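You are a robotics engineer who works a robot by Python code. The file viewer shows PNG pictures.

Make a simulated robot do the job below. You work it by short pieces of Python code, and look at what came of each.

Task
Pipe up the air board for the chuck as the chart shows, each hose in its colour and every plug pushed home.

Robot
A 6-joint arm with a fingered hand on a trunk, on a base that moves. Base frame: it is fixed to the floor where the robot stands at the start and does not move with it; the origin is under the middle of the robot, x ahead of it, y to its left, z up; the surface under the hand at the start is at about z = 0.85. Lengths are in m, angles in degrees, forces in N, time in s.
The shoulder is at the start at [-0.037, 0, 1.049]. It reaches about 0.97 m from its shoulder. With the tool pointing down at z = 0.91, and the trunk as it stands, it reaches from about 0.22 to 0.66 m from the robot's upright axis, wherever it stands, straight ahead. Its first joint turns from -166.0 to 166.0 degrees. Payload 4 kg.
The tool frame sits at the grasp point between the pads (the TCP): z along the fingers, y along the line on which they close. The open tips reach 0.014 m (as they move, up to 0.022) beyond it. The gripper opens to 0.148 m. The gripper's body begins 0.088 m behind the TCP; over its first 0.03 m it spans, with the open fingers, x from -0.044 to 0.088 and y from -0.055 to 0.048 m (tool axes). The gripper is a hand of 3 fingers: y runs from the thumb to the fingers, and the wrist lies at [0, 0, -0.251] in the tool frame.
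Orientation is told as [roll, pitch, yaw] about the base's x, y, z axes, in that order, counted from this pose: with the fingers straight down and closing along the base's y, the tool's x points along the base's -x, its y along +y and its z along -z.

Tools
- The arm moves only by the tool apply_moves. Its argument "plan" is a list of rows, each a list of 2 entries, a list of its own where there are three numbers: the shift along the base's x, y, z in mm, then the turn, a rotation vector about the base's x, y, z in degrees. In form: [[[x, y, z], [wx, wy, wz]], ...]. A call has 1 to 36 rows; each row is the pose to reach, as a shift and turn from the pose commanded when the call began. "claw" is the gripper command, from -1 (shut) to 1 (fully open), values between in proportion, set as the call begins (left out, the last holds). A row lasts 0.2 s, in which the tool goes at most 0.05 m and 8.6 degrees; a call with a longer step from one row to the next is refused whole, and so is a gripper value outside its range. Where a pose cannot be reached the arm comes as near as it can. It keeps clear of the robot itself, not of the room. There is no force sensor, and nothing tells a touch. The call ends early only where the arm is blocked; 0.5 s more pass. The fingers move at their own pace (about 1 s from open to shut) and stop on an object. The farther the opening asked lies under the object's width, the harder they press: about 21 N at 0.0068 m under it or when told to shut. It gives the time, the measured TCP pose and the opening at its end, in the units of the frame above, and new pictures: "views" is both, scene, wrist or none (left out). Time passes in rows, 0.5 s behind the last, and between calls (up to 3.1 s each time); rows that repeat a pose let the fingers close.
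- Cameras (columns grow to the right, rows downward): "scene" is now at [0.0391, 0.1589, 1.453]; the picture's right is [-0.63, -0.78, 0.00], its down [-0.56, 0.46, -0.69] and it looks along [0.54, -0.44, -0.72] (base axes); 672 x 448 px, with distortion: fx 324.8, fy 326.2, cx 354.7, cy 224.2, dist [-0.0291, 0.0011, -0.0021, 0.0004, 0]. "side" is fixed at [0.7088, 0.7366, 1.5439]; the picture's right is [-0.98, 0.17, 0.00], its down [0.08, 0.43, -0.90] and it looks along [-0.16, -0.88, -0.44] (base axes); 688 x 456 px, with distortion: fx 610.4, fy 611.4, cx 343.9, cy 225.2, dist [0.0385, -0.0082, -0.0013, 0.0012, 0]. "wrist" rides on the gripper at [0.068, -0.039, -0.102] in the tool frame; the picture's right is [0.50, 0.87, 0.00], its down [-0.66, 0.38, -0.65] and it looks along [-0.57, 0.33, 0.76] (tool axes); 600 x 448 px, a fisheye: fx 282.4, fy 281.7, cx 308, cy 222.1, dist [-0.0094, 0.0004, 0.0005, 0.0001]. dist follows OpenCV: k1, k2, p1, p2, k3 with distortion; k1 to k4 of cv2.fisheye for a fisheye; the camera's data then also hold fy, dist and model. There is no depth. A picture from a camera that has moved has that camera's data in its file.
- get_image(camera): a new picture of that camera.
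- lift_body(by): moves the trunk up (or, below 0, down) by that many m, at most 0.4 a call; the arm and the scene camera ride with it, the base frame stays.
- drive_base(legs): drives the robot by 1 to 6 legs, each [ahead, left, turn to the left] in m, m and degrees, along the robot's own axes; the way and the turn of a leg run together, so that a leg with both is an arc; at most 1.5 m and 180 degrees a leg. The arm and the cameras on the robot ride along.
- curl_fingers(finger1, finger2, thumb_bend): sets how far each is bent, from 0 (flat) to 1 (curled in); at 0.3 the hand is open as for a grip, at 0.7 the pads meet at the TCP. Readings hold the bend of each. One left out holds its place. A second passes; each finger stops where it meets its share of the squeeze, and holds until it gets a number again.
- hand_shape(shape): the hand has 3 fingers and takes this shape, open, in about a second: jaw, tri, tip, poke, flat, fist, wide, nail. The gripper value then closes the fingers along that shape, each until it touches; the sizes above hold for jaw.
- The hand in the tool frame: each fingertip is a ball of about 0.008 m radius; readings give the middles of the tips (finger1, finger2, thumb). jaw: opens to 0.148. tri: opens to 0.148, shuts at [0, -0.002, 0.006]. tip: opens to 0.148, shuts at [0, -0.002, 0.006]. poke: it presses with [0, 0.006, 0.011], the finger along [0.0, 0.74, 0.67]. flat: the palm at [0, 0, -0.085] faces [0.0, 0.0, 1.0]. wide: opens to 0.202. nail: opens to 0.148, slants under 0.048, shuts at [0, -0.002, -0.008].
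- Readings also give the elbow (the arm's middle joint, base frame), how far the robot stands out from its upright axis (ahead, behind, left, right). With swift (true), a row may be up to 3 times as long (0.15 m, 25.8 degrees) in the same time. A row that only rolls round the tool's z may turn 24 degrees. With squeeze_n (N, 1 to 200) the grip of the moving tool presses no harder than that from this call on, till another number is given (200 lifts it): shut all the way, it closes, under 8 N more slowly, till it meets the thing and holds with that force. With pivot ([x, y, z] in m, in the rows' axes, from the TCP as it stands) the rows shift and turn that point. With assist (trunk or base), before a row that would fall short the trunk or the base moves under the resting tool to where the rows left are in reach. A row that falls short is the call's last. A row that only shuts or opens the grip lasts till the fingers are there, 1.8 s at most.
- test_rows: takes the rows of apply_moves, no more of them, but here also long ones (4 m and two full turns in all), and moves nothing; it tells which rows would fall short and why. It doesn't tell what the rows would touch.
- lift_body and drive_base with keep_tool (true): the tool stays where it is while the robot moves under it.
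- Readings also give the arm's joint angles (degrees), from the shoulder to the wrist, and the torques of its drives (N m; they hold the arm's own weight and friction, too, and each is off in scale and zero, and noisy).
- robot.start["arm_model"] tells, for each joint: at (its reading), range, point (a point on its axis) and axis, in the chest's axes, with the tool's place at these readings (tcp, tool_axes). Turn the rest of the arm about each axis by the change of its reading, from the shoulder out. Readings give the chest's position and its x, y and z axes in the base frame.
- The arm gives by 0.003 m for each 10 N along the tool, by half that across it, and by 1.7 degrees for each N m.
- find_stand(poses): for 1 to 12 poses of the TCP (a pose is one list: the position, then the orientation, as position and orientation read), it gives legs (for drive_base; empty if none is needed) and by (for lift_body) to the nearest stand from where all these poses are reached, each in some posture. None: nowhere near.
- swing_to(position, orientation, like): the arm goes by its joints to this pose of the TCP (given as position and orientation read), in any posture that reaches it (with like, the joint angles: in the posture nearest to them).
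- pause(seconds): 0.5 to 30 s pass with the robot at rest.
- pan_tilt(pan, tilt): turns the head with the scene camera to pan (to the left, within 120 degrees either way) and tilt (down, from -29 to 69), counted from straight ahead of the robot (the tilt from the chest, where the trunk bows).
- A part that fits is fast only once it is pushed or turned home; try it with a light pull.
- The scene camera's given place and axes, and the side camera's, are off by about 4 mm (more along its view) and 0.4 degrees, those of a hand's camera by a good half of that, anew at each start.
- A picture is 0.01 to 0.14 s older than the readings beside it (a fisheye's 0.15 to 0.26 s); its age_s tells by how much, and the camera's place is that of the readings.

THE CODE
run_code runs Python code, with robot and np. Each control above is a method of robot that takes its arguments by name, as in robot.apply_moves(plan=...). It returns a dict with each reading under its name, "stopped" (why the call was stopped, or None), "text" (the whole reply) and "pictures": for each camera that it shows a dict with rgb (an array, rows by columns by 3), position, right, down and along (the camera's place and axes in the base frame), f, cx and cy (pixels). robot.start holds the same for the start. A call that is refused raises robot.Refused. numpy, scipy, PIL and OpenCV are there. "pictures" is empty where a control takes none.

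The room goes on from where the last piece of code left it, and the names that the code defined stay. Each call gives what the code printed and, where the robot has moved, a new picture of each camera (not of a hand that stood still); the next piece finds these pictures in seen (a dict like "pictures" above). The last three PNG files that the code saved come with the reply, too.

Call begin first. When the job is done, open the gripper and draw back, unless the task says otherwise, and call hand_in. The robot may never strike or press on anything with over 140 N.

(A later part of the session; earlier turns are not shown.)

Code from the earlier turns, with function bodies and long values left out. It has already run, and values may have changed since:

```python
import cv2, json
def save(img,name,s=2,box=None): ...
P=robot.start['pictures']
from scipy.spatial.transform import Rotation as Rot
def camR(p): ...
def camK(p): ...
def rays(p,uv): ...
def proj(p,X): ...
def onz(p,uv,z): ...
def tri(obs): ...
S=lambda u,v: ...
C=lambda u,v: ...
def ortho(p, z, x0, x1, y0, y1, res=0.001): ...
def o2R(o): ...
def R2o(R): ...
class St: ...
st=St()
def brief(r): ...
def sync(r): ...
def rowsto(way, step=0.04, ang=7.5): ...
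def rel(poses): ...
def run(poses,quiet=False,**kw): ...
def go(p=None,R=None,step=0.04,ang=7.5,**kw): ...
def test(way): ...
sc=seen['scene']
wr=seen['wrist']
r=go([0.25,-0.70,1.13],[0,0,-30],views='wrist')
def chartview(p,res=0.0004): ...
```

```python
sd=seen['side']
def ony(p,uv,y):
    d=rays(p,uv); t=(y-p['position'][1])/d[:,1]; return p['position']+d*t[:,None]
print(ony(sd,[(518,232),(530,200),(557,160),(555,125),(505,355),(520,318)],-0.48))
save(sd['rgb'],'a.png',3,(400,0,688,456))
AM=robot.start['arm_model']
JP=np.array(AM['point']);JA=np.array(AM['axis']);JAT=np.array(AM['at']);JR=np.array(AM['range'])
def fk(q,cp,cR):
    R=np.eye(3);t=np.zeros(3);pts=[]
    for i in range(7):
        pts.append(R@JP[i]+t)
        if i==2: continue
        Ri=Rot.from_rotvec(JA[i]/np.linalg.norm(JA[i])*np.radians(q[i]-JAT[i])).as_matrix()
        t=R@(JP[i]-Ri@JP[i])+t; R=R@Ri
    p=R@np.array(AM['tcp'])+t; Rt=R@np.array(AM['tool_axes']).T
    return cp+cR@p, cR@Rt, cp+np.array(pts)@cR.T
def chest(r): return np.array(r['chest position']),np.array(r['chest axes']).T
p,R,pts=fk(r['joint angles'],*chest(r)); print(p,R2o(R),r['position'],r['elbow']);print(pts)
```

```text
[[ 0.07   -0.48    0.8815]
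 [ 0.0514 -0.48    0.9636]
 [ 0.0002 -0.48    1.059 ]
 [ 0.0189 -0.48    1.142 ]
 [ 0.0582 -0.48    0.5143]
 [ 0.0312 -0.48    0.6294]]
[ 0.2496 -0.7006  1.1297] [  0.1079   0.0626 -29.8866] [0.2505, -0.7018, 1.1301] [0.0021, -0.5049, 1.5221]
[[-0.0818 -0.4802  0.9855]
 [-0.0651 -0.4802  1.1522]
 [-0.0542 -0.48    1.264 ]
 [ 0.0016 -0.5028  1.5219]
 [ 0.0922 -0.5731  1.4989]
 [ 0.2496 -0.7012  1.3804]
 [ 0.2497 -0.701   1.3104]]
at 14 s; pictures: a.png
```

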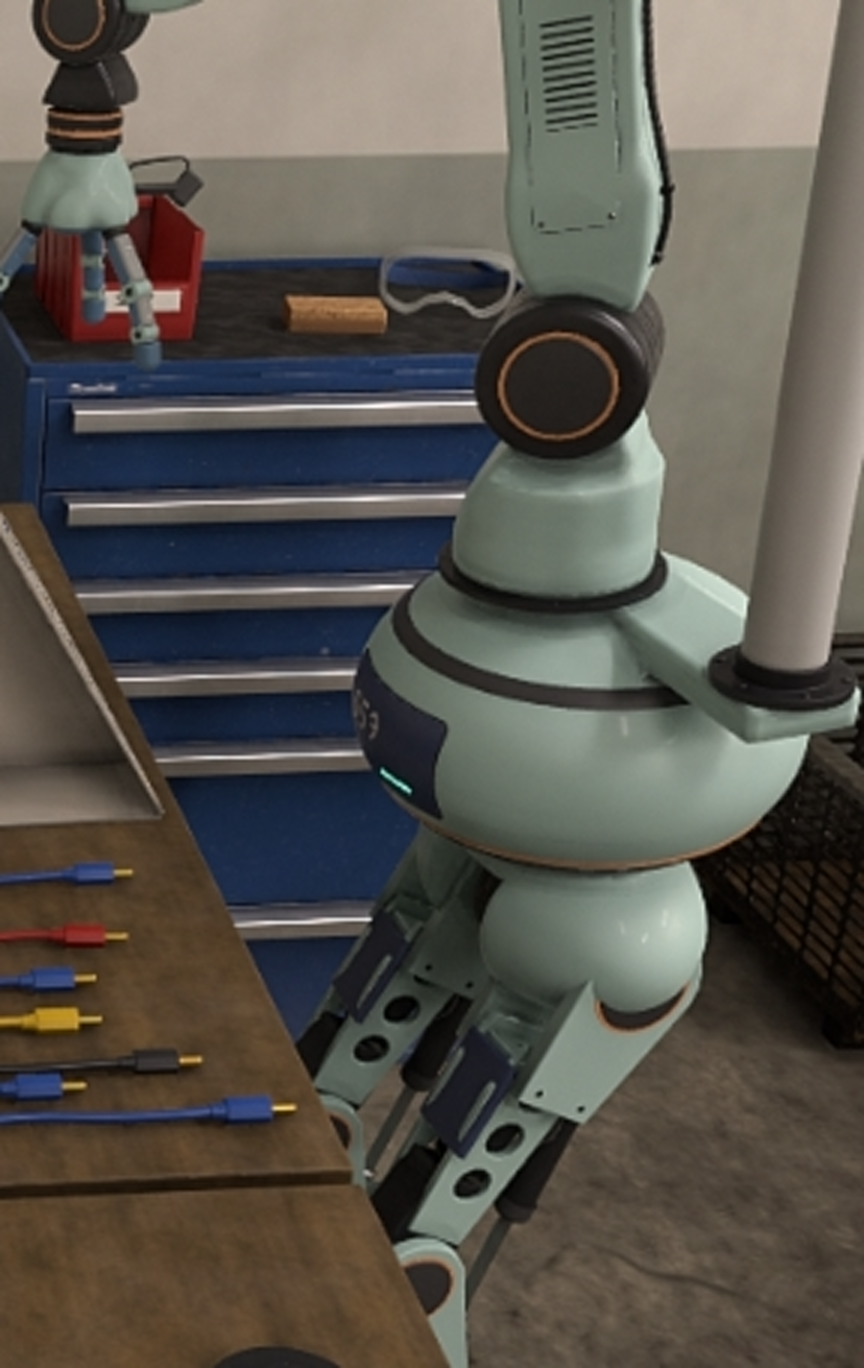

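```python
go([0.25,-0.66,1.22],[0,0,-30])
r=robot.drive_base(legs=[[0.11,0,-5.5]]); sync(r); print(r['text'])
st.R=o2R([0,0,-35.5])
test([([0.55,-0.70,1.2],[0,0,-35.5]),([0.56,-0.70,1.06],[0,0,-35.5])])
```

```text
t 14.7 pos [0.2506, -0.6576, 1.2206] ori [-0.1, 0.1, -30.1] open 0.1481 J [32.5, -7.9, 0.0, 108.7, 3.2, 74.3, -93.2] stop None
   err mm [0.6 2.4 0.6] deg 0.17
clock: 16.4
position: [0.3408, -0.6912, 1.2195]
orientation: [0.2, 0.0, -35.2]
opening: 0.1481
shape: jaw
bend: [0.3, 0.3, 0.3]
fingertips: [[0.0702, 0.0414, 0.0058], [-0.0709, 0.0413, 0.0064], [0.0004, -0.0816, 0.0062]]
joint angles: [32.5, -7.7, 0.0, 108.6, 3.3, 74.4, -93.3]
joint torques: [0.52, -8.32, 0.15, -6.61, -0.05, 0.11, -0.29]
elbow: [0.0731, -0.4792, 1.527]
trunk travel left (down, up): [-0.3, 0.017]
robot x, y, heading: [0.0584, -0.4834, -5.2]
stands out: [0.39, 0.26, 0.36, 0.262]
chest position: [0.0143, -0.4805, 1.1548]
chest axes: [[0.991, -0.0903, -0.0989], [0.0908, 0.9959, 0.0], [0.0985, -0.009, 0.9951]]
head pan, tilt: [-30.0, 45.1]
every row is in reach
fingertips at the last pose, as now bent (base frame): [[0.526, -0.625, 1.055], [0.642, -0.707, 1.055], [0.513, -0.767, 1.055]]
at 16 s; pictures: scene, wrist, side
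```

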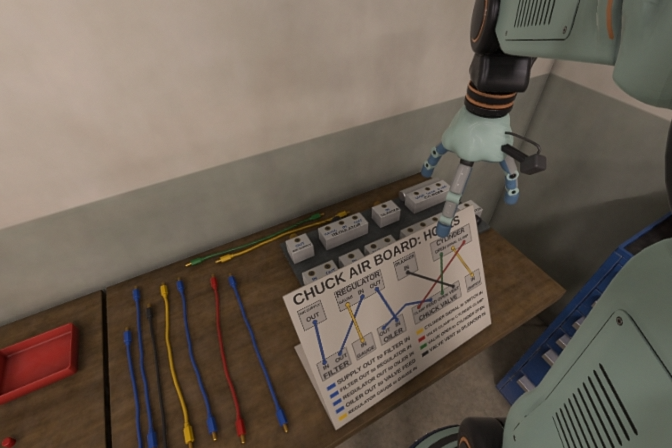

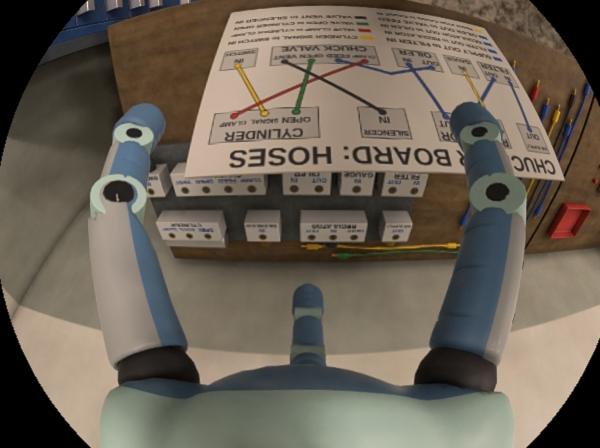

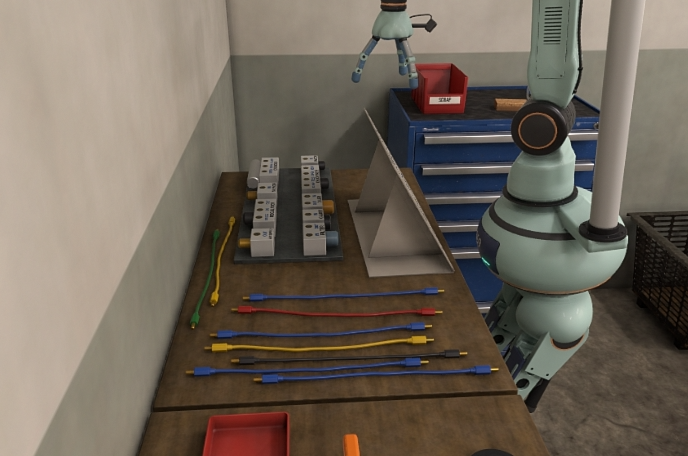

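```python
VIEWS=[]
def snap(cam='wrist',tag=''):
    r=robot.get_image(camera=cam); p=r['pictures'][cam]
    p['tcp']=np.array(r.get('position',st.r['position'])); p['ori']=np.array(r.get('orientation',st.r['orientation'])); p['tag']=tag
    VIEWS.append(p); return p
go([0.55,-0.70,1.2],[0,0,-35.5]); go([0.60,-0.70,1.05],[0,0,-35.5])
for q,o in [([0.61,-0.70,1.0],[0,0,-35.5]),([0.62,-0.57,1.0],[0,0,-35.5]),([0.59,-0.82,1.0],[0,0,-35.5])]:
    go(q,o); snap(tag='board')
for i,n in enumerate('abc'): save(VIEWS[i]['rgb'][::-1,::-1].copy(),n+'.png',2)
print(VIEWS[0].keys())
```

```text
t 18.2 pos [0.55, -0.6978, 1.1991] ori [0.1, 0.1, -35.2] open 0.1481 J [18.8, 21.4, 0.0, 72.6, 2.0, 80.7, -79.1] stop None
   err mm [ 0.   2.2 -0.9] deg 0.33
t 19.5 pos [0.6012, -0.6995, 1.0495] ori [0.1, 0.1, -35.2] open 0.1481 J [16.4, 34.4, 0.0, 75.8, 1.9, 64.5, -77.2] stop None
   err mm [ 1.2  0.5 -0.5] deg 0.33
t 20.3 pos [0.6107, -0.6987, 0.9991] ori [0.1, 0.1, -35.2] open 0.1481 J [15.9, 38.9, 0.0, 76.2, 2.0, 59.5, -76.9] stop None
   err mm [ 0.7  1.3 -0.9] deg 0.33
t 21.5 pos [0.6221, -0.5677, 0.9992] ori [0.0, 0.0, -35.3] open 0.1481 J [3.1, 35.5, 0.0, 82.4, 0.4, 56.4, -63.4] stop None
   err mm [ 2.1  2.3 -0.8] deg 0.2
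t 23.3 pos [0.5908, -0.8192, 1.0013] ori [0.3, 0.2, -35.2] open 0.1481 J [27.0, 45.3, 0.0, 64.5, 3.1, 65.3, -88.3] stop None
   err mm [0.8 0.8 1.3] deg 0.47
dict_keys(['position', 'right', 'down', 'along', 'f', 'cx', 'cy', 'fy', 'dist', 'model', 'age_s', 'rgb', 'tcp', 'ori', 'tag'])
at 23 s; pictures: scene, wrist, side, a.png, b.png, c.png
```

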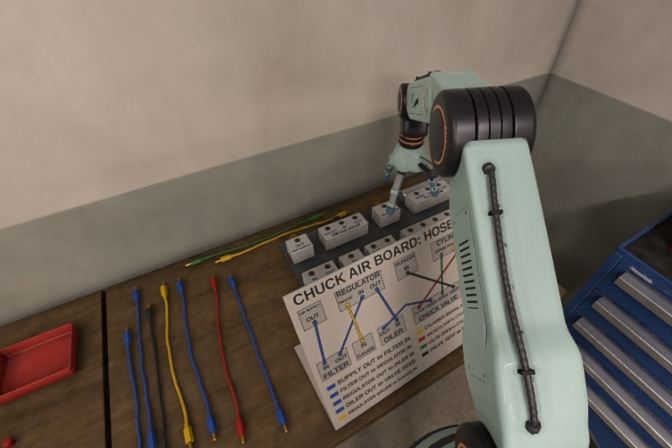

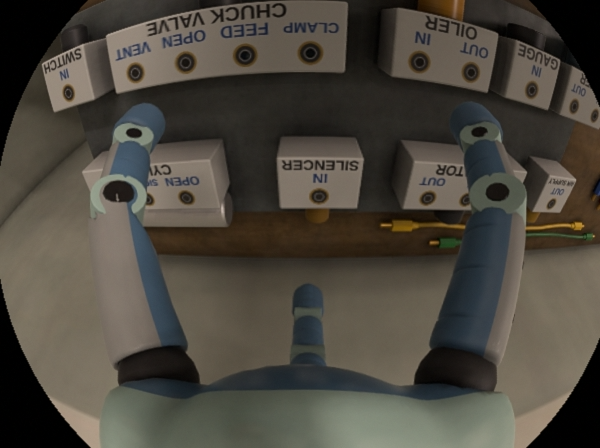

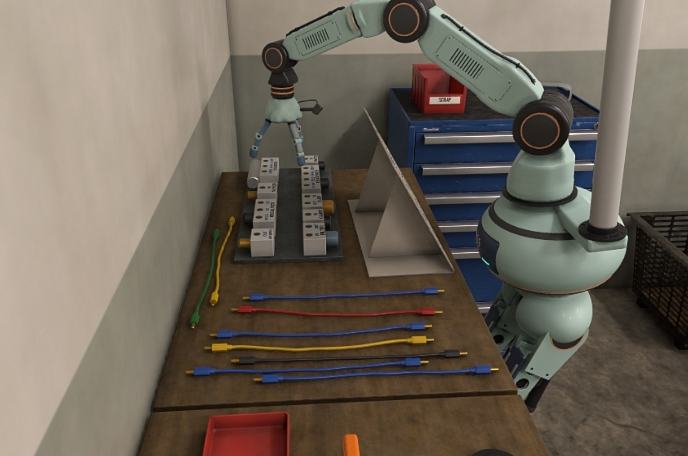

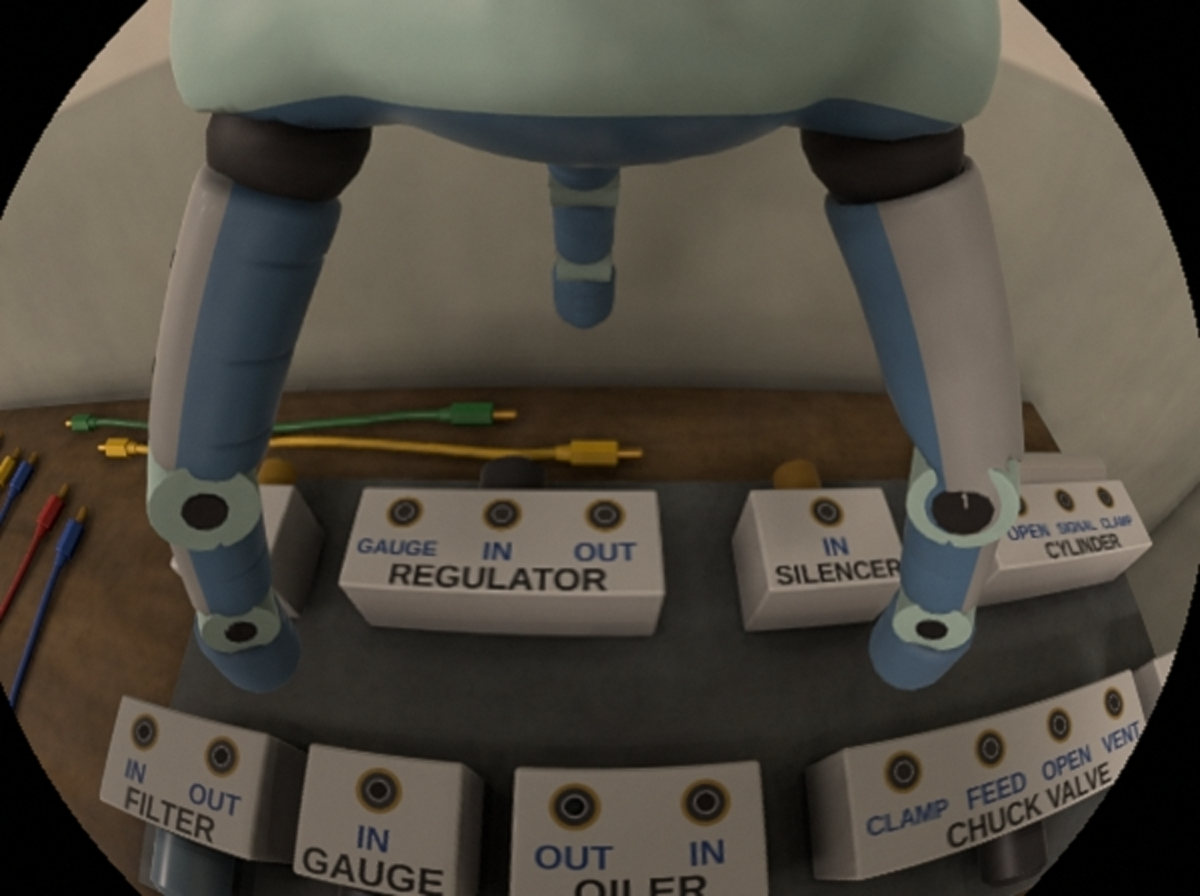

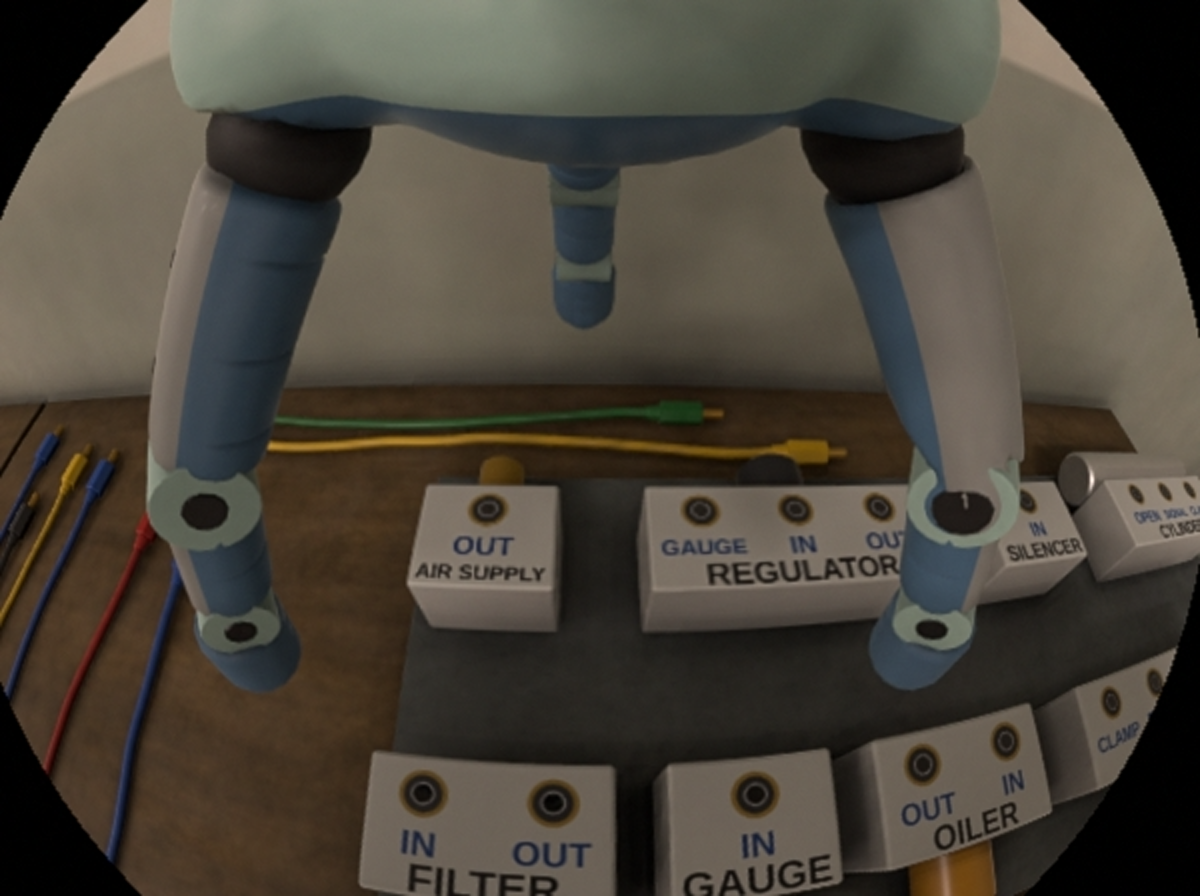

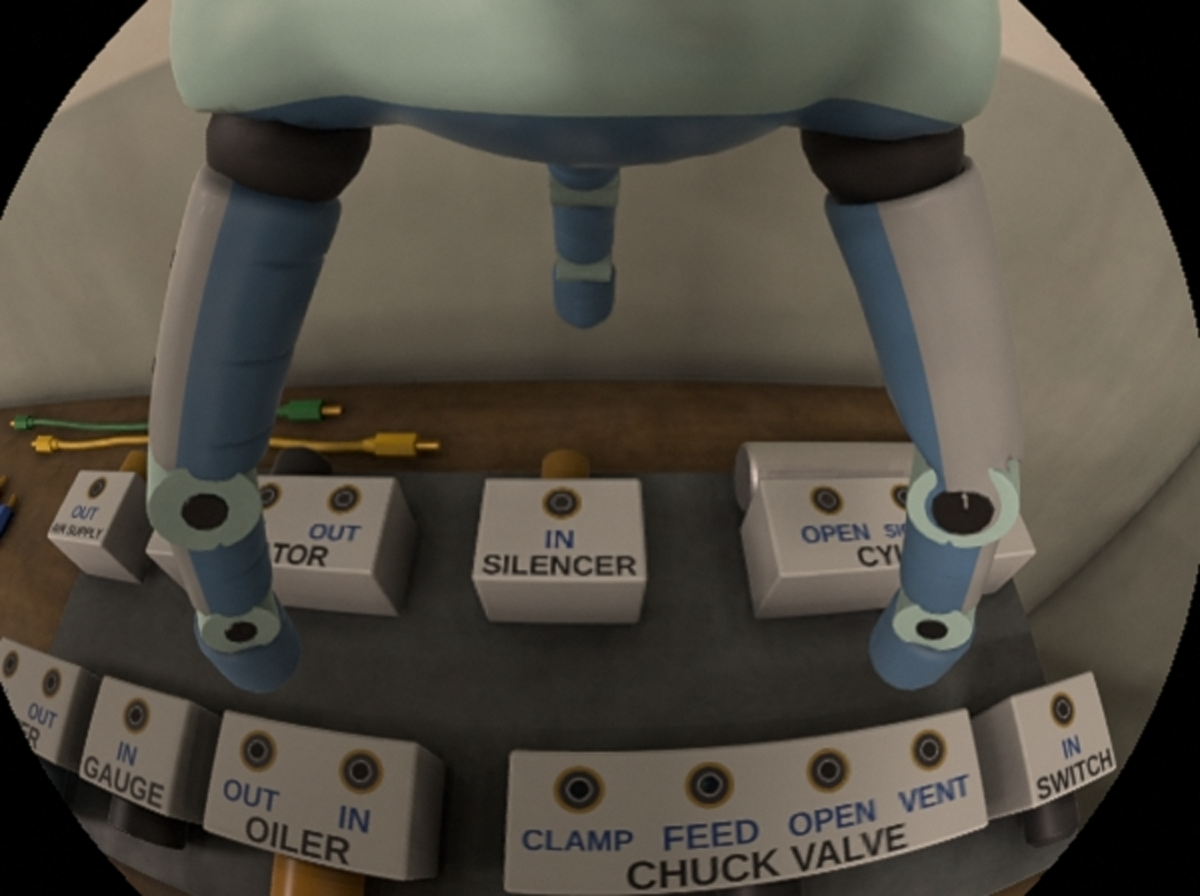

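```python
F=lambda u,v:(599-(u/2-.25),447-(v/2-.25))
g={'SUP':(1,488,509),'RG':(0,404,512),'RI':(0,501,513),'RO':(0,605,515),'SIL':(2,561,501),'CO':(2,826,499),'CS':(0,1065,499),'CC':(0,1105,497),
'FI':(1,423,793),'FO':(1,553,803),'GI':(1,755,794),'OO':(0,574,806),'OI':(0,706,802),'VC':(2,579,789),'VF':(2,709,784),'VO':(2,828,770),'VV':(2,929,749),'SW':(2,1063,709)}
PORT={k:onz(VIEWS[i],F(u,v),0.905)[0] for k,(i,u,v) in g.items()}
for k,v in PORT.items(): print(k,v)
from scipy.optimize import least_squares, minimize
def ik(p,R,q0=None,r=None):
    r=r or st.r; cp,cR=chest(r); q0=np.array(r['joint angles'] if q0 is None else q0,float)
    idx=[0,1,3,4,5,6]
    def f(x):
        q=np.zeros(7);q[idx]=x; pp,RR,_=fk(q,cp,cR)
        return np.r_[(pp-p)*1000,Rot.from_matrix(RR@R.T).as_rotvec()*250]
    s=least_squares(f,q0[idx],method='lm'); q=np.zeros(7);q[idx]=s.x
    return q,np.linalg.norm(s.fun)
for q,o in [([0.59,-0.80,1.0],[0,0,-80]),([0.60,-0.85,1.0],[0,0,-125]),([0.62,-0.66,1.0],[0,0,-125]),([0.62,-0.66,1.0],[0,0,10]),([0.62,-0.62,1.0],[0,0,55])]:
    print(ik(np.array(q),o2R(o)))
```

```text
SUP [ 0.6846 -0.5329  0.905 ]
RG [ 0.6743 -0.6249  0.905 ]
RI [ 0.6707 -0.6682  0.905 ]
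RO [ 0.6657 -0.7121  0.905 ]
SIL [ 0.6555 -0.8167  0.905 ]
CO [ 0.6433 -0.9365  0.905 ]
CS [ 0.6403 -0.976   0.905 ]
CC [ 0.6354 -1.0186  0.905 ]
FI [ 0.5662 -0.5086  0.905 ]
FO [ 0.5617 -0.5526  0.905 ]
GI [ 0.555  -0.6204  0.905 ]
OO [ 0.5487 -0.6891  0.905 ]
OI [ 0.5442 -0.7328  0.905 ]
VC [ 0.5353 -0.8138  0.905 ]
VF [ 0.5312 -0.8573  0.905 ]
VO [ 0.5266 -0.9009  0.905 ]
VV [ 0.5224 -0.9447  0.905 ]
SW [ 0.5145 -1.0233  0.905 ]
(array([ 25.3544,  43.0481,   0.    ,  68.746 ,   2.7276,  63.0842, -41.6879]), np.float64(4.0281640907618084e-13))
(array([28.6879, 49.7616,  0.    , 55.9109,  2.9126, 69.3533,  0.1962]), np.float64(2.449853285875327e-13))
(array([12.0226, 38.0431,  0.    , 77.5647,  1.3782, 58.83  , 17.1139]), np.float64(4.668894198322485e-13))
(array([  12.0166,   38.0612,    0.    ,   77.53  ,    1.3803,   58.8497, -117.881 ]), np.float64(1.139381270234852e-13))
(array([   8.2235,   36.4356,    0.    ,   80.497 ,    0.9607,   57.4399, -158.9084]), np.float64(2.74516934464321e-13))
at 23 s; pictures: none, as the robot has not moved
```

```python
for q,o in [([0.59,-0.85,1.0],[0,0,-80]),([0.58,-0.90,0.99],[0,0,-125]),([0.58,-0.88,0.98],[-30,0,-125+0]),([0.59,-0.76,0.99],[0,0,-125]),([0.62,-0.60,0.98],[0,0,-125]),([0.63,-0.60,0.98],[0,0,-60]),([0.62,-0.64,0.98],[0,0,10]),([0.62,-0.66,0.99],[0,0,55]),([0.60,-0.78,0.99],[0,0,45])]:
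    if o[0]!=0:
        Rq=Rot.from_rotvec([-25,0,0],degrees=True).as_matrix()@o2R([0,0,o[2]]); q=[0.58,-0.90,1.0]
    else: Rq=o2R(o)
    qq,e=ik(np.array(q),Rq); print(qq.round(0),e, fk(qq,*chest(st.r))[2][[3,5]].round(3).tolist())
    go(q,Rq); snap(tag='board')
go([0.62,-0.62,1.0],[0,0,-35.5])
save(VIEWS[5]['rgb'],'a.png',2)
```

```text
[ 29.  48.   0.  59.   3.  68. -45.] 1.8145288981053224e-13 [[0.316, -0.658, 1.347], [0.59, -0.85, 1.251]]
t 25.0 pos [0.5921, -0.8496, 1.0012] ori [0.2, 0.1, -79.8] open 0.1481 J [29.2, 48.4, 0.0, 58.5, 3.3, 68.2, -45.7] stop None
   err mm [2.1 0.4 1.2] deg 0.3
[33. 53.  0. 51.  3. 71. -4.] 1.6504309158914505e-13 [[0.316, -0.687, 1.317], [0.58, -0.9, 1.241]]
t 26.7 pos [0.5811, -0.9017, 0.9899] ori [0.1, 0.0, -125.0] open 0.1481 J [33.1, 53.7, 0.0, 50.2, 3.2, 71.2, -4.3] stop None
   err mm [ 1.1 -1.7 -0.1] deg 0.1
[ 25.  43.   0.  74. -26.  48.  20.] 2.860327075998404e-13 [[0.312, -0.63, 1.375], [0.58, -0.794, 1.227]]
t 28.0 pos [0.5808, -0.9007, 1.0018] ori [15.1, -20.3, -127.5] open 0.1481 J [25.2, 42.7, 0.0, 73.5, -26.0, 48.4, 20.5] stop None
   err mm [ 0.8 -0.7  1.8] deg 0.27
[22. 40.  0. 75.  2. 59.  7.] 2.1661937986766514e-13 [[0.311, -0.611, 1.386], [0.59, -0.76, 1.241]]
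t 29.2 pos [0.5918, -0.7594, 0.9934] ori [0.3, -0.1, -124.6] open 0.1481 J [21.9, 40.3, 0.0, 75.1, 2.3, 59.0, 6.5] stop None
   err mm [1.8 0.6 3.4] deg 0.51
[ 6. 37.  0. 83.  1. 55. 23.] 3.598235362729219e-13 [[0.323, -0.538, 1.4], [0.62, -0.6, 1.231]]
t 30.6 pos [0.6203, -0.6, 0.9807] ori [0.3, -0.1, -124.7] open 0.1481 J [6.3, 37.1, 0.0, 82.8, 0.6, 54.2, 23.0] stop None
   err mm [0.3 0.  0.7] deg 0.44
[  6.  39.   0.  80.   1.  56. -42.] 3.0727855110504373e-13 [[0.329, -0.538, 1.393], [0.63, -0.6, 1.231]]
t 32.9 pos [0.6313, -0.5991, 0.9814] ori [0.2, -0.1, -59.5] open 0.1481 J [6.2, 38.7, 0.0, 79.7, 1.0, 55.7, -42.4] stop None
   err mm [1.3 0.9 1.4] deg 0.55
[  10.   39.    0.   80.    1.   56. -116.] 2.5701618914504814e-13 [[0.324, -0.556, 1.394], [0.62, -0.64, 1.231]]
t 35.2 pos [0.6196, -0.6396, 0.9805] ori [0.2, 0.3, 10.5] open 0.1481 J [10.1, 38.9, 0.0, 79.5, 1.3, 56.3, -116.5] stop None
   err mm [-0.4  0.4  0.5] deg 0.62
[  12.   39.    0.   78.    1.   58. -163.] 3.422730376993199e-13 [[0.322, -0.565, 1.393], [0.62, -0.66, 1.241]]
t 36.9 pos [0.6214, -0.6605, 0.9902] ori [0.3, 0.2, 55.6] open 0.1481 J [12.0, 39.3, 0.0, 77.0, 1.3, 58.5, -163.4] stop None
   err mm [ 1.4 -0.5  0.2] deg 0.7
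[  23.   43.    0.   70.    3.   62. -165.] 3.712626565040628e-13 [[0.319, -0.622, 1.371], [0.6, -0.78, 1.241]]
t 38.1 pos [0.5998, -0.7807, 0.9917] ori [0.3, -0.2, 45.5] open 0.1481 J [23.4, 43.7, 0.0, 68.9, 2.8, 62.4, -165.2] stop None
   err mm [-0.2 -0.7  1.7] deg 0.62
t 40.6 pos [0.621, -0.6188, 0.9999] ori [0.0, 0.3, -35.1] open 0.1481 J [8.1, 36.6, 0.0, 80.0, 1.0, 58.0, -68.6] stop None
   err mm [ 1.   1.2 -0.1] deg 0.5
at 41 s; pictures: scene, wrist, side, a.png
```

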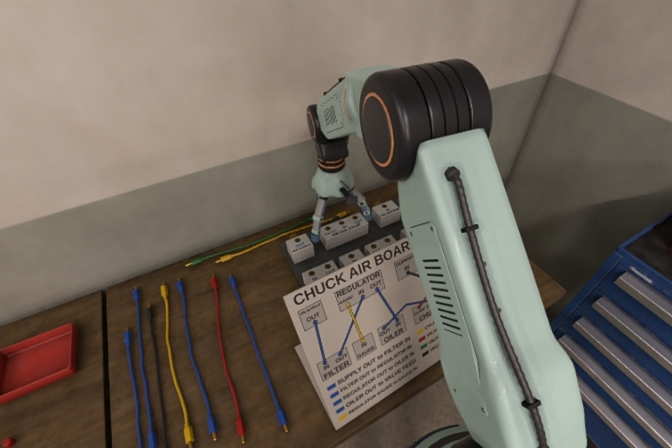

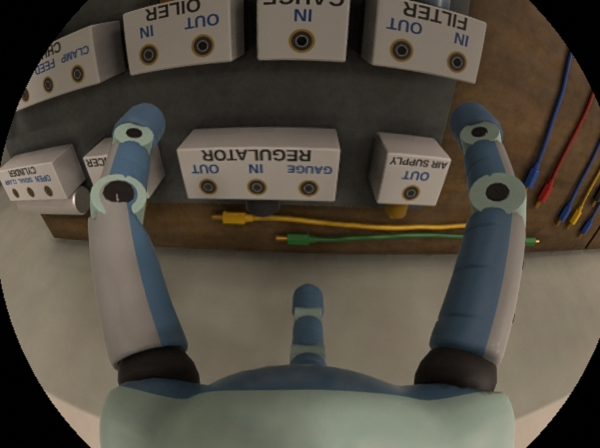

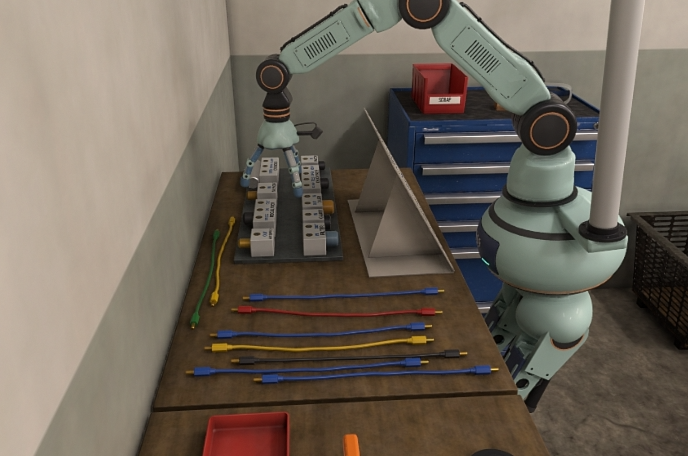

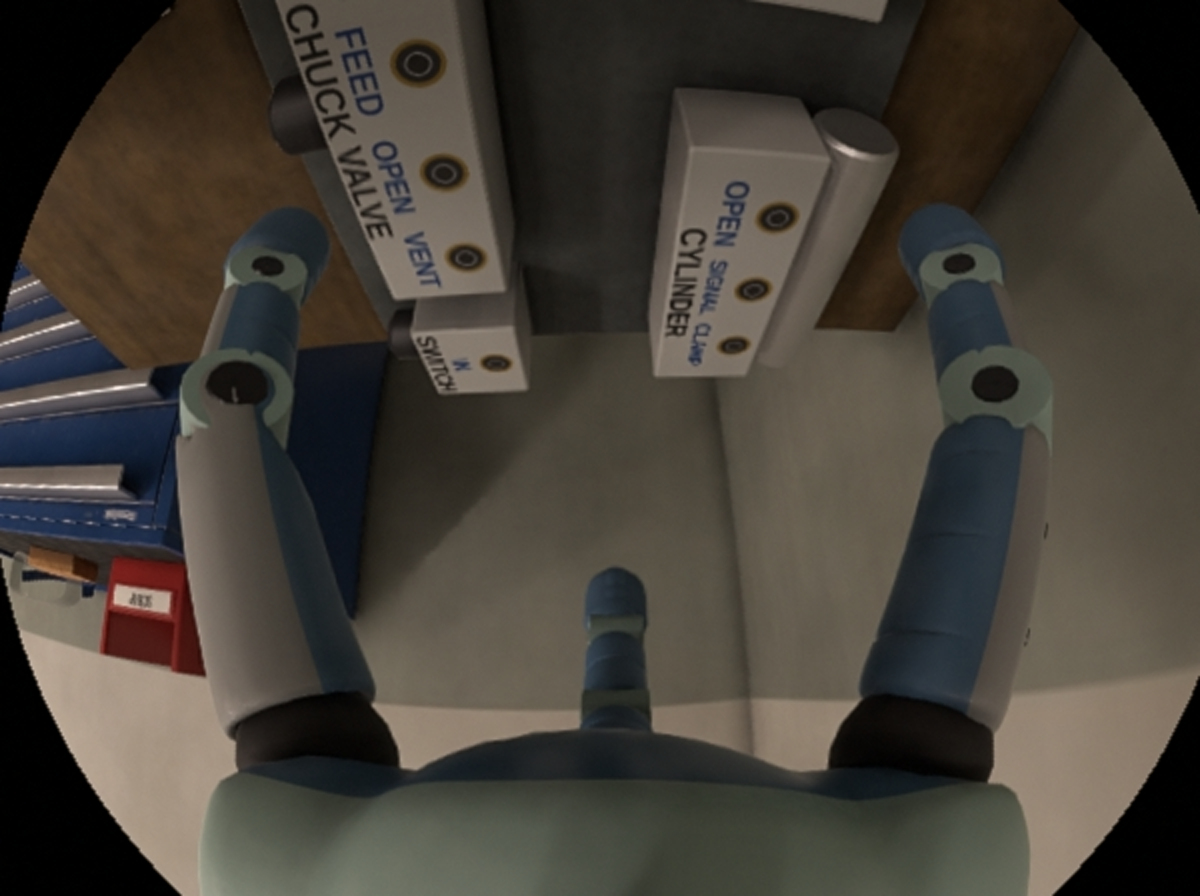

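```python
def patch(p,c,half=0.016,res=0.0002,ex=np.array([0,-1.,0]),ey=np.array([-1.,0,0])):
    s=np.arange(-half,half+res/2,res); a,b=np.meshgrid(s,s)
    X=c+a[...,None]*ex+b[...,None]*ey
    uv=proj(p,X.reshape(-1,3)).astype(np.float32)
    return cv2.remap(p['rgb'],uv[:,0].reshape(a.shape),uv[:,1].reshape(a.shape),cv2.INTER_CUBIC),X
s_=np.arange(-0.0096,0.00961,0.0002); rr=np.hypot(*np.meshgrid(s_,s_))
T=np.zeros(rr.shape+(3,),np.float32); T[:]=(135,122,115); T[rr<0.008]=(105,75,35); T[rr<0.006]=(45,38,33)
T=cv2.GaussianBlur(T,(0,0),2.5)
def findport(p,c,half=0.017):
    im,X=patch(p,c,half); m=cv2.matchTemplate(im.astype(np.float32),T,cv2.TM_CCOEFF_NORMED)
    j,i=np.unravel_index(m.argmax(),m.shape); h=len(s_)//2
    return X[j+h,i+h],float(m.max())
OBS=[]
tiles=[]
for vi,p in enumerate(VIEWS):
    for k,c in PORT.items():
        uv=proj(p,c)[0]
        if not(12<uv[0]<588 and 12<uv[1]<436) or np.linalg.norm(c-p['position'])>0.33: continue
        X,sc_=findport(p,c)
        if sc_>0.9: OBS.append((vi,k,proj(p,X)[0],sc_))
print(len(OBS),[(k,sum(o[1]==k for o in OBS)) for k in PORT])
im,_=patch(VIEWS[1],PORT['FO'],0.016,0.00005); save(im,'a.png',1)
# camera in tool frame as given
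for p in VIEWS[:4]:
    Rt=o2R(p['ori']); print(Rt.T@(p['position']-p['tcp']), (Rt.T@camR(p)).ravel())
```

```text
97 [('SUP', 5), ('RG', 7), ('RI', 8), ('RO', 10), ('SIL', 5), ('CO', 4), ('CS', 3), ('CC', 3), ('FI', 3), ('FO', 4), ('GI', 7), ('OO', 6), ('OI', 7), ('VC', 7), ('VF', 5), ('VO', 5), ('VV', 5), ('SW', 3)]
[ 0.068  -0.0383 -0.1033] [ 0.4997 -0.6562 -0.5654  0.8662  0.3778  0.327  -0.0009 -0.6532  0.7572]
[ 0.0676 -0.0394 -0.103 ] [ 0.5008 -0.6546 -0.5663  0.8656  0.3783  0.3281 -0.0005 -0.6545  0.7561]
[ 0.0664 -0.0397 -0.1009] [ 0.4992 -0.6552 -0.567   0.8665  0.3781  0.3259  0.0009 -0.654   0.7565]
[ 0.0676 -0.0395 -0.1011] [ 0.5005 -0.6562 -0.5646  0.8657  0.3779  0.3282 -0.002  -0.6531  0.7573]
at 41 s; pictures: a.png
```

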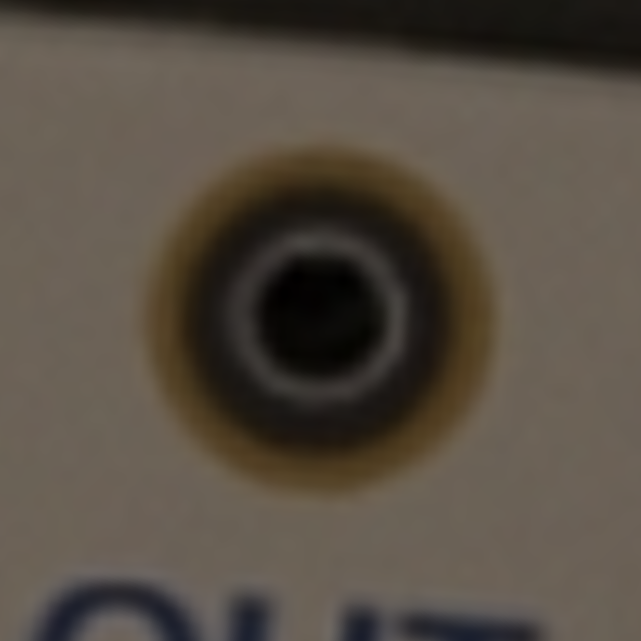

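```python
KEYS=list(PORT)
def corr(p,x):
    q=dict(p); R=camR(p); q['position']=p['position']+R@x[:3]; R2=R@Rot.from_rotvec(x[3:6]).as_matrix()
    q['right'],q['down'],q['along']=R2.T; return q
def resid(x):
    V=[corr(p,x[:6]) for p in VIEWS[:12]]; Pp=x[7:].reshape(-1,2)
    return np.concatenate([proj(V[vi],np.r_[Pp[KEYS.index(k)],x[6]])[0]-uv for vi,k,uv,_ in OBS])
x0=np.r_[np.zeros(6),0.905,np.array([PORT[k][:2] for k in KEYS]).ravel()]
print('rms0',np.sqrt(np.mean(resid(x0)**2)))
s=least_squares(resid,x0,loss='soft_l1',f_scale=0.5,x_scale=0.001)
print('rms',np.sqrt(np.mean(s.fun**2)),s.x[:3]*1000,np.degrees(s.x[3:6]),s.x[6])
cov=np.linalg.inv(s.jac.T@s.jac)*np.mean(s.fun**2); print(np.sqrt(np.diag(cov))[:9]*1000)
for vi in range(12):
    e=np.array([s.fun[2*i:2*i+2] for i,o in enumerate(OBS) if o[0]==vi]); print(vi,len(e),e.mean(0),e.std(0))
WC=s.x[:6].copy(); ZP=s.x[6]
for i,k in enumerate(KEYS): PORT[k]=np.r_[s.x[7+2*i:9+2*i],ZP]; print(k,PORT[k])
A=np.array([PORT[k] for k in KEYS[8:]]); print(np.degrees(np.arctan(np.polyfit(A[:,1],A[:,0],1)[0])),np.linalg.norm(np.diff(A,axis=0),axis=1))
ct=np.array([o2R(p['ori']).T@(p['position']-p['tcp']) for p in VIEWS]); print(ct.mean(0),ct.std(0))
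```

```text
rms0 2.654815857043363
rms 1.5222871492427048 [ 1.6299  0.5591 -2.1954] [-0.3771 -0.2607  0.065 ] 0.9046688873011712
[1.7175 2.2299 1.8953 6.7391 6.6904 4.1669 2.4531 1.4941 1.6608]
0 13 [-1.3488 -0.3367] [0.9164 0.6392]
1 10 [-0.8625  0.1482] [1.0685 0.7594]
2 11 [ 2.0173 -0.2871] [1.1951 1.0599]
3 10 [-0.8607  0.2446] [0.4766 0.9093]
4 8 [ 0.2613 -0.1118] [0.4447 0.3799]
5 7 [0.8997 0.0207] [1.1753 0.6691]
6 3 [0.0942 6.7389] [0.3017 0.4969]
7 9 [ 0.0441 -0.2785] [0.7435 0.5943]
8 6 [ 1.0134 -1.0471] [0.3944 1.2099]
9 7 [0.4666 0.8822] [0.8946 2.3753]
10 7 [-0.9203 -0.1358] [0.5034 1.4444]
11 6 [0.79   1.3343] [0.452  1.3208]
SUP [ 0.6853 -0.5327  0.9047]
RG [ 0.677  -0.6245  0.9047]
RI [ 0.6731 -0.6689  0.9047]
RO [ 0.6688 -0.7132  0.9047]
SIL [ 0.6588 -0.8155  0.9047]
CO [ 0.6444 -0.9363  0.9047]
CS [ 0.6394 -0.9804  0.9047]
CC [ 0.6345 -1.0252  0.9047]
FI [ 0.5673 -0.5086  0.9047]
FO [ 0.5624 -0.5526  0.9047]
GI [ 0.5551 -0.6223  0.9047]
OO [ 0.5482 -0.6891  0.9047]
OI [ 0.5438 -0.7344  0.9047]
VC [ 0.5365 -0.8102  0.9047]
VF [ 0.5317 -0.854   0.9047]
VO [ 0.5265 -0.8986  0.9047]
VV [ 0.5215 -0.9434  0.9047]
SW [ 0.5118 -1.0241  0.9047]
6.021308961213593 [0.0443 0.0701 0.0671 0.0455 0.0762 0.044  0.0449 0.0451 0.0813]
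[ 0.0676 -0.0397 -0.1022] [0.0008 0.0007 0.0008]
at 41 s; pictures: none, as the robot has not moved
```

```python
def chk(p):
    out=[]
    for k in ['RG','RI','RO','GI','FO','OO','SUP']:
        X,sc_=findport(p,PORT[k]); 
        if sc_>0.9: out.append((X-PORT[k])[:2]*1000)
    return np.mean(out,0).round(2),len(out)
go([0.62,-0.64,1.02],[0,0,-35.5]); r=go([0.62,-0.62,0.99],[0,0,-35.5],views='wrist')
p=r['pictures']['wrist']; print(p['position'],p['along'],chk(p))
for i in range(3):
    r=robot.get_image(camera='wrist'); p=r['pictures']['wrist']; print(r.get('clock'),r.get('position'),r.get('orientation'),p['position'],p['along'],p['age_s'],chk(p))
    r=robot.pause(seconds=0.5); print('   ',r['clock'],r['position'],r['orientation'],r['joint angles'],r['joint torques'],r['chest position'])
print(robot.get_image(camera='wrist')['text'])
```

```text
t 41.3 pos [0.62, -0.6377, 1.0207] ori [0.1, 0.3, -35.0] open 0.1481 J [10.1, 35.9, 0.0, 77.6, 1.4, 61.1, -70.9] stop None
   err mm [0.  2.3 0.7] deg 0.59
t 41.9 pos [0.6199, -0.617, 0.9896] ori [0.0, 0.3, -35.0] open 0.1481 J [8.0, 37.4, 0.0, 80.4, 1.1, 56.8, -68.8] stop None
   err mm [-0.1  3.  -0.4] deg 0.58
[ 0.5416 -0.6103  1.0934] [ 0.647  -0.0563 -0.7605] (array([-4.23,  0.09]), 7)
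None None None [ 0.5416 -0.6103  1.0934] [ 0.647  -0.0563 -0.7605] 0.197 (array([-4.23,  0.09]), 7)
    42.4 [0.6199, -0.6175, 0.9898] [0.0, 0.3, -35.0] [8.1, 37.4, 0.0, 80.5, 1.1, 56.8, -68.8] [0.3, -21.61, 0.1, -5.74, -0.06, 0.11, -0.26] [0.0151, -0.4818, 1.1552]
None None None [ 0.5416 -0.6108  1.0935] [ 0.6477 -0.0556 -0.7599] 0.209 (array([-3.09, -1.23]), 7)
    42.9 [0.62, -0.6175, 0.9899] [0.0, 0.3, -35.0] [8.1, 37.4, 0.0, 80.4, 1.1, 56.8, -68.8] [0.36, -21.32, 0.19, -5.76, -0.08, 0.09, -0.26] [0.0152, -0.4818, 1.1552]
None None None [ 0.5416 -0.6108  1.0936] [ 0.6478 -0.0556 -0.7598] 0.22 (array([-3.11, -1.11]), 7)
    43.4 [0.62, -0.6175, 0.9899] [0.0, 0.3, -35.0] [8.1, 37.4, 0.0, 80.4, 1.1, 56.8, -68.8] [0.33, -21.23, 0.08, -5.74, -0.07, 0.06, -0.26] [0.0152, -0.4818, 1.1552]
taken
at 43 s; pictures: scene, wrist, side
```

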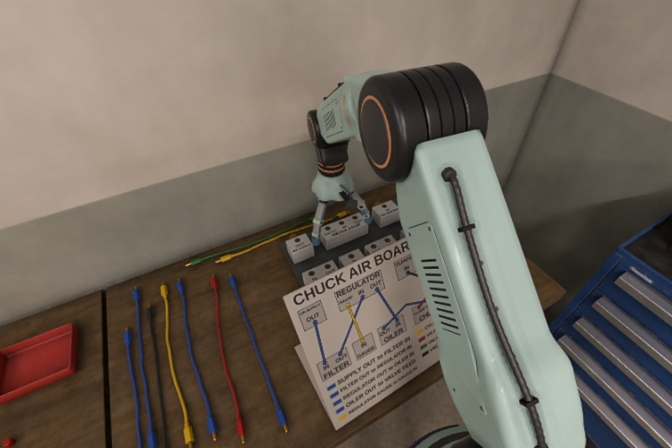

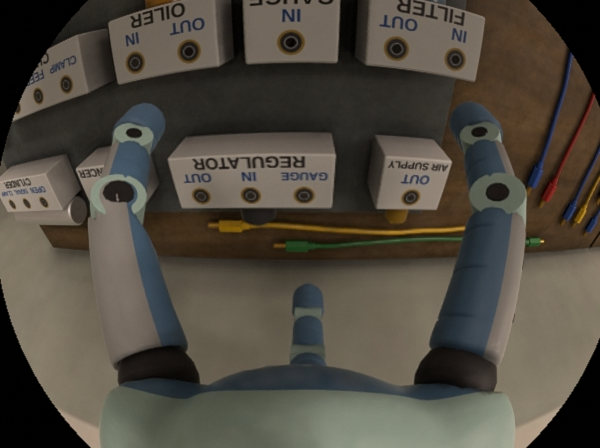

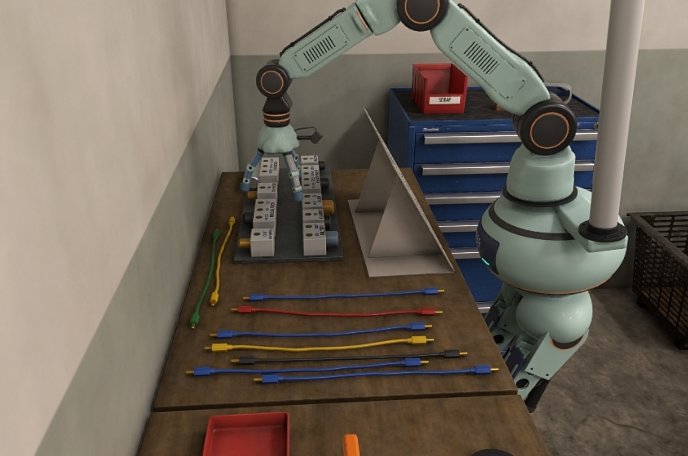

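```python
def snap(cam='wrist',tag='',wait=0.7,keep=True):
    if wait: st.r=robot.pause(seconds=wait)
    r=robot.get_image(camera=cam); p=r['pictures'][cam]
    p['tcp']=np.array(st.r['position']); p['ori']=np.array(st.r['orientation']); p['tag']=tag; p['cmd']=(st.p.copy(),st.R.copy()); p['tips']=np.array(st.r['fingertips']); p['J']=np.array(st.r['joint angles']); p['chest']=chest(st.r)
    if keep: VIEWS.append(p)
    return p
VIEWS=[]
rx=lambda a:Rot.from_rotvec([a,0,0],degrees=True).as_matrix()
ry=lambda a:Rot.from_rotvec([0,a,0],degrees=True).as_matrix()
rz=lambda a:Rot.from_rotvec([0,0,a],degrees=True).as_matrix()
Y=lambda a:o2R([0,0,a])
L=[([0.62,-0.57,0.98],Y(-35)),([0.61,-0.70,1.0],Y(-35)),([0.59,-0.82,0.98],Y(-35)),([0.59,-0.87,1.0],Y(-80)),([0.58,-0.92,0.98],Y(-125)),([0.58,-0.92,1.0],rx(-25)@Y(-125)),([0.59,-0.76,0.99],rx(-25)@Y(-125)),([0.62,-0.60,0.98],Y(-125)),([0.62,-0.60,1.0],ry(-15)@Y(-80)),([0.63,-0.60,0.98],Y(-60)),([0.62,-0.64,0.98],Y(10)),([0.62,-0.66,0.99],Y(50)),([0.60,-0.78,0.99],Y(45)),([0.60,-0.66,1.0],rx(25)@Y(20))]
for q,Rq in L:
    qq,e=ik(np.array(q),Rq); assert e<1 and abs(qq[6])<170,(qq,e)
    go(q,Rq,quiet=True); snap(tag='board')
go([0.62,-0.62,1.0],[0,0,-35.5])
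OBS=[]
for vi,p in enumerate(VIEWS):
    for k,c in PORT.items():
        uv=proj(p,c)[0]
        if not(12<uv[0]<588 and 12<uv[1]<436) or np.linalg.norm(c-p['position'])>0.33: continue
        X,sc_=findport(p,c)
        if sc_>0.9: OBS.append((vi,k,proj(p,X)[0],sc_))
NV=len(VIEWS)
OV=np.array([o[0] for o in OBS]);OK_=np.array([KEYS.index(o[1]) for o in OBS]);OU=np.array([o[2] for o in OBS])
def resid(x):
    Pp=np.c_[x[7:43].reshape(-1,2),np.full(18,x[6])]; d=x[43:].reshape(-1,6); out=np.zeros_like(OU)
    for vi in range(NV):
        m=OV==vi; out[m]=proj(corr(VIEWS[vi],x[:6]+d[vi]),Pp[OK_[m]])-OU[m]
    return np.r_[out.ravel()/0.15,(d/np.r_[[0.0006]*3,[0.0015]*3]).ravel()]
x0=np.r_[np.zeros(6),0.905,np.array([PORT[k][:2] for k in KEYS]).ravel(),np.zeros(6*NV)]
s=least_squares(resid,x0,loss='soft_l1',x_scale=0.001)
print(len(OBS),'rms px',np.sqrt(np.mean(s.fun[:2*len(OBS)]**2))*0.15,s.x[:3]*1000,np.degrees(s.x[3:6]),s.x[6])
cov=np.linalg.inv(s.jac.T@s.jac); print(np.sqrt(np.diag(cov))[:9]*1000)
d=s.x[43:].reshape(-1,6); print(d[:,:3].std(0)*1000,np.degrees(d[:,3:].std(0)))
WC=s.x[:6].copy(); ZP=s.x[6]
for i,k in enumerate(KEYS): PORT[k]=np.r_[s.x[7+2*i:9+2*i],ZP]; print(k,PORT[k])
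A=np.array([PORT[k] for k in KEYS[8:]]); print(np.degrees(np.arctan(np.polyfit(A[:,1],A[:,0],1)[0])),np.linalg.norm(np.diff(A,axis=0),axis=1))
VT=[corr(VIEWS[vi],WC+d[vi]) for vi in range(NV)]
for nm,f in [('reading',lambda p:(p['tcp'],o2R(p['ori']))),('cmd',lambda p:p['cmd']),('fk',lambda p:fk(p['J'],*p['chest'])[:2])]:
  for VV in (VIEWS,VT):
    ct=np.array([f(p)[1].T@(p['position']-f(p)[0]) for p in VV]); rr_=Rot.from_matrix([f(p)[1].T@camR(p) for p in VV])
    print(nm,ct.mean(0)*1000,ct.std(0)*1000,(rr_*rr_.mean().inv()).as_rotvec(degrees=True).std(0))
```

```text
t 75.7 pos [0.6217, -0.6191, 1.0012] ori [0.1, 0.0, -35.3] open 0.1481 J [8.2, 36.6, 0.0, 79.9, 1.2, 57.8, -68.8] stop None
   err mm [1.7 0.9 1.2] deg 0.22
107 rms px 0.07734342849481436 [0.7239 0.4362 0.1342] [-0.1188 -0.1006  0.2455] 0.90537175257397
[0.2923 0.8994 0.8221 0.7499 1.4451 1.3491 1.2786 0.4776 0.4713]
[0.3557 0.46   0.3597] [0.0622 0.0439 0.0355]
SUP [ 0.6855 -0.5344  0.9054]
RG [ 0.6759 -0.6251  0.9054]
RI [ 0.6714 -0.6689  0.9054]
RO [ 0.6668 -0.7126  0.9054]
SIL [ 0.6562 -0.8131  0.9054]
CO [ 0.6437 -0.9332  0.9054]
CS [ 0.639  -0.9769  0.9054]
CC [ 0.6344 -1.0206  0.9054]
FI [ 0.567  -0.51    0.9054]
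FO [ 0.5625 -0.5539  0.9054]
GI [ 0.5554 -0.6216  0.9054]
OO [ 0.5484 -0.6894  0.9054]
OI [ 0.5438 -0.7331  0.9054]
VC [ 0.536  -0.8094  0.9054]
VF [ 0.5315 -0.8533  0.9054]
VO [ 0.527  -0.8968  0.9054]
VV [ 0.5224 -0.9406  0.9054]
SW [ 0.5141 -1.0189  0.9054]
5.913570611416498 [0.0441 0.068  0.0681 0.044  0.0767 0.044  0.0438 0.044  0.0788]
reading [  68.1234  -38.944  -102.3832] [0.7542 0.745  0.9351] [0.099  0.086  0.0571]
reading [  68.1337  -38.1226 -102.5707] [0.459  0.6031 0.7357] [0.0722 0.0805 0.0626]
cmd [  67.4732  -38.666  -103.5408] [1.345  1.2691 0.9981] [0.1237 0.1737 0.1629]
cmd [  67.4884  -37.8447 -103.7297] [1.2319 1.1983 0.7617] [0.12   0.1525 0.165 ]
fk [  68.1109  -39.1601 -103.0114] [0.6162 0.6097 0.6844] [0.0615 0.0789 0.0677]
fk [  68.1212  -38.3384 -103.1992] [0.5313 0.4923 0.4193] [0.054  0.0538 0.0607]
at 76 s; pictures: scene, wrist, side
```

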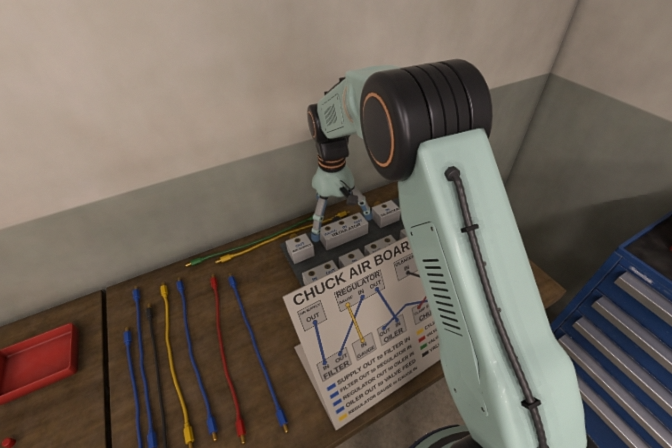

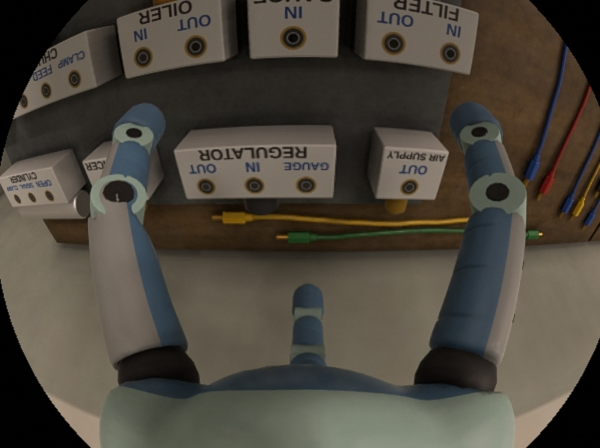

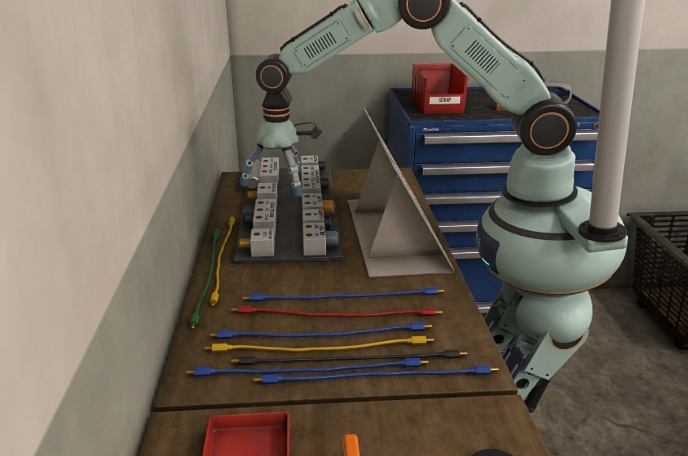

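```python
CTp=np.array([o2R(p['ori']).T@(p['position']-p['tcp']) for p in VT]).mean(0)
CTR=Rot.from_matrix([o2R(p['ori']).T@camR(p) for p in VT]).mean().as_matrix()
print(CTp,CTR)
CAL=VIEWS; VIEWS=[]
def withpose(p,tp,tR):
    q=dict(p); q['position']=tp+tR@CTp; q['right'],q['down'],q['along']=(tR@CTR).T; q['tp']=tp; q['tR']=tR; return q
def fuse(p):
    # best estimate of the tool pose from the three noisy readings
    c=corr(p,WC); R1=camR(c)@CTR.T; p1=c['position']-R1@CTp
    p2,R2=p['tcp'],o2R(p['ori'])
    tR=Rot.from_matrix([R1,R2]).mean().as_matrix()
    return withpose(p,(0.6*p1+0.4*p2),tR)
def look(tag='',wait=0.7):
    p=fuse(snap(tag=tag,wait=wait,keep=False)); VIEWS.append(p); return p
def toolcam(p): return withpose(p,np.zeros(3),np.eye(3))
go([0.66,-0.40,1.0],[0,0,-35.5],quiet=True)
go([0.66,-0.31,0.90],[0,0,-35.5]); a=look()
go([0.66,-0.33,0.885],[0,0,10]); b=look()
save(a['rgb'],'a.png',2); save(b['rgb'],'b.png',2)
save(ortho(a,0.857,0.60,0.76,-0.40,-0.24,0.0002),'c.png',1)
```

```text
[ 0.0681 -0.0381 -0.1026] [[ 0.4958 -0.6562 -0.5688]
 [ 0.8684  0.3739  0.3257]
 [-0.0011 -0.6554  0.7552]]
t 78.4 pos [0.6613, -0.3098, 0.9008] ori [0.0, 0.0, -35.2] open 0.1481 J [-21.1, 52.2, 0.0, 68.0, -2.4, 54.4, -37.6] stop None
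   err mm [1.3 0.2 0.8] deg 0.3
t 80.9 pos [0.6609, -0.3284, 0.8872] ori [0.4, 0.0, 10.3] open 0.1481 J [-19.2, 52.8, 0.0, 69.3, -1.9, 52.6, -85.3] stop None
   err mm [0.9 1.6 2.2] deg 0.5
at 82 s; pictures: scene, wrist, side, a.png, b.png, c.png
```

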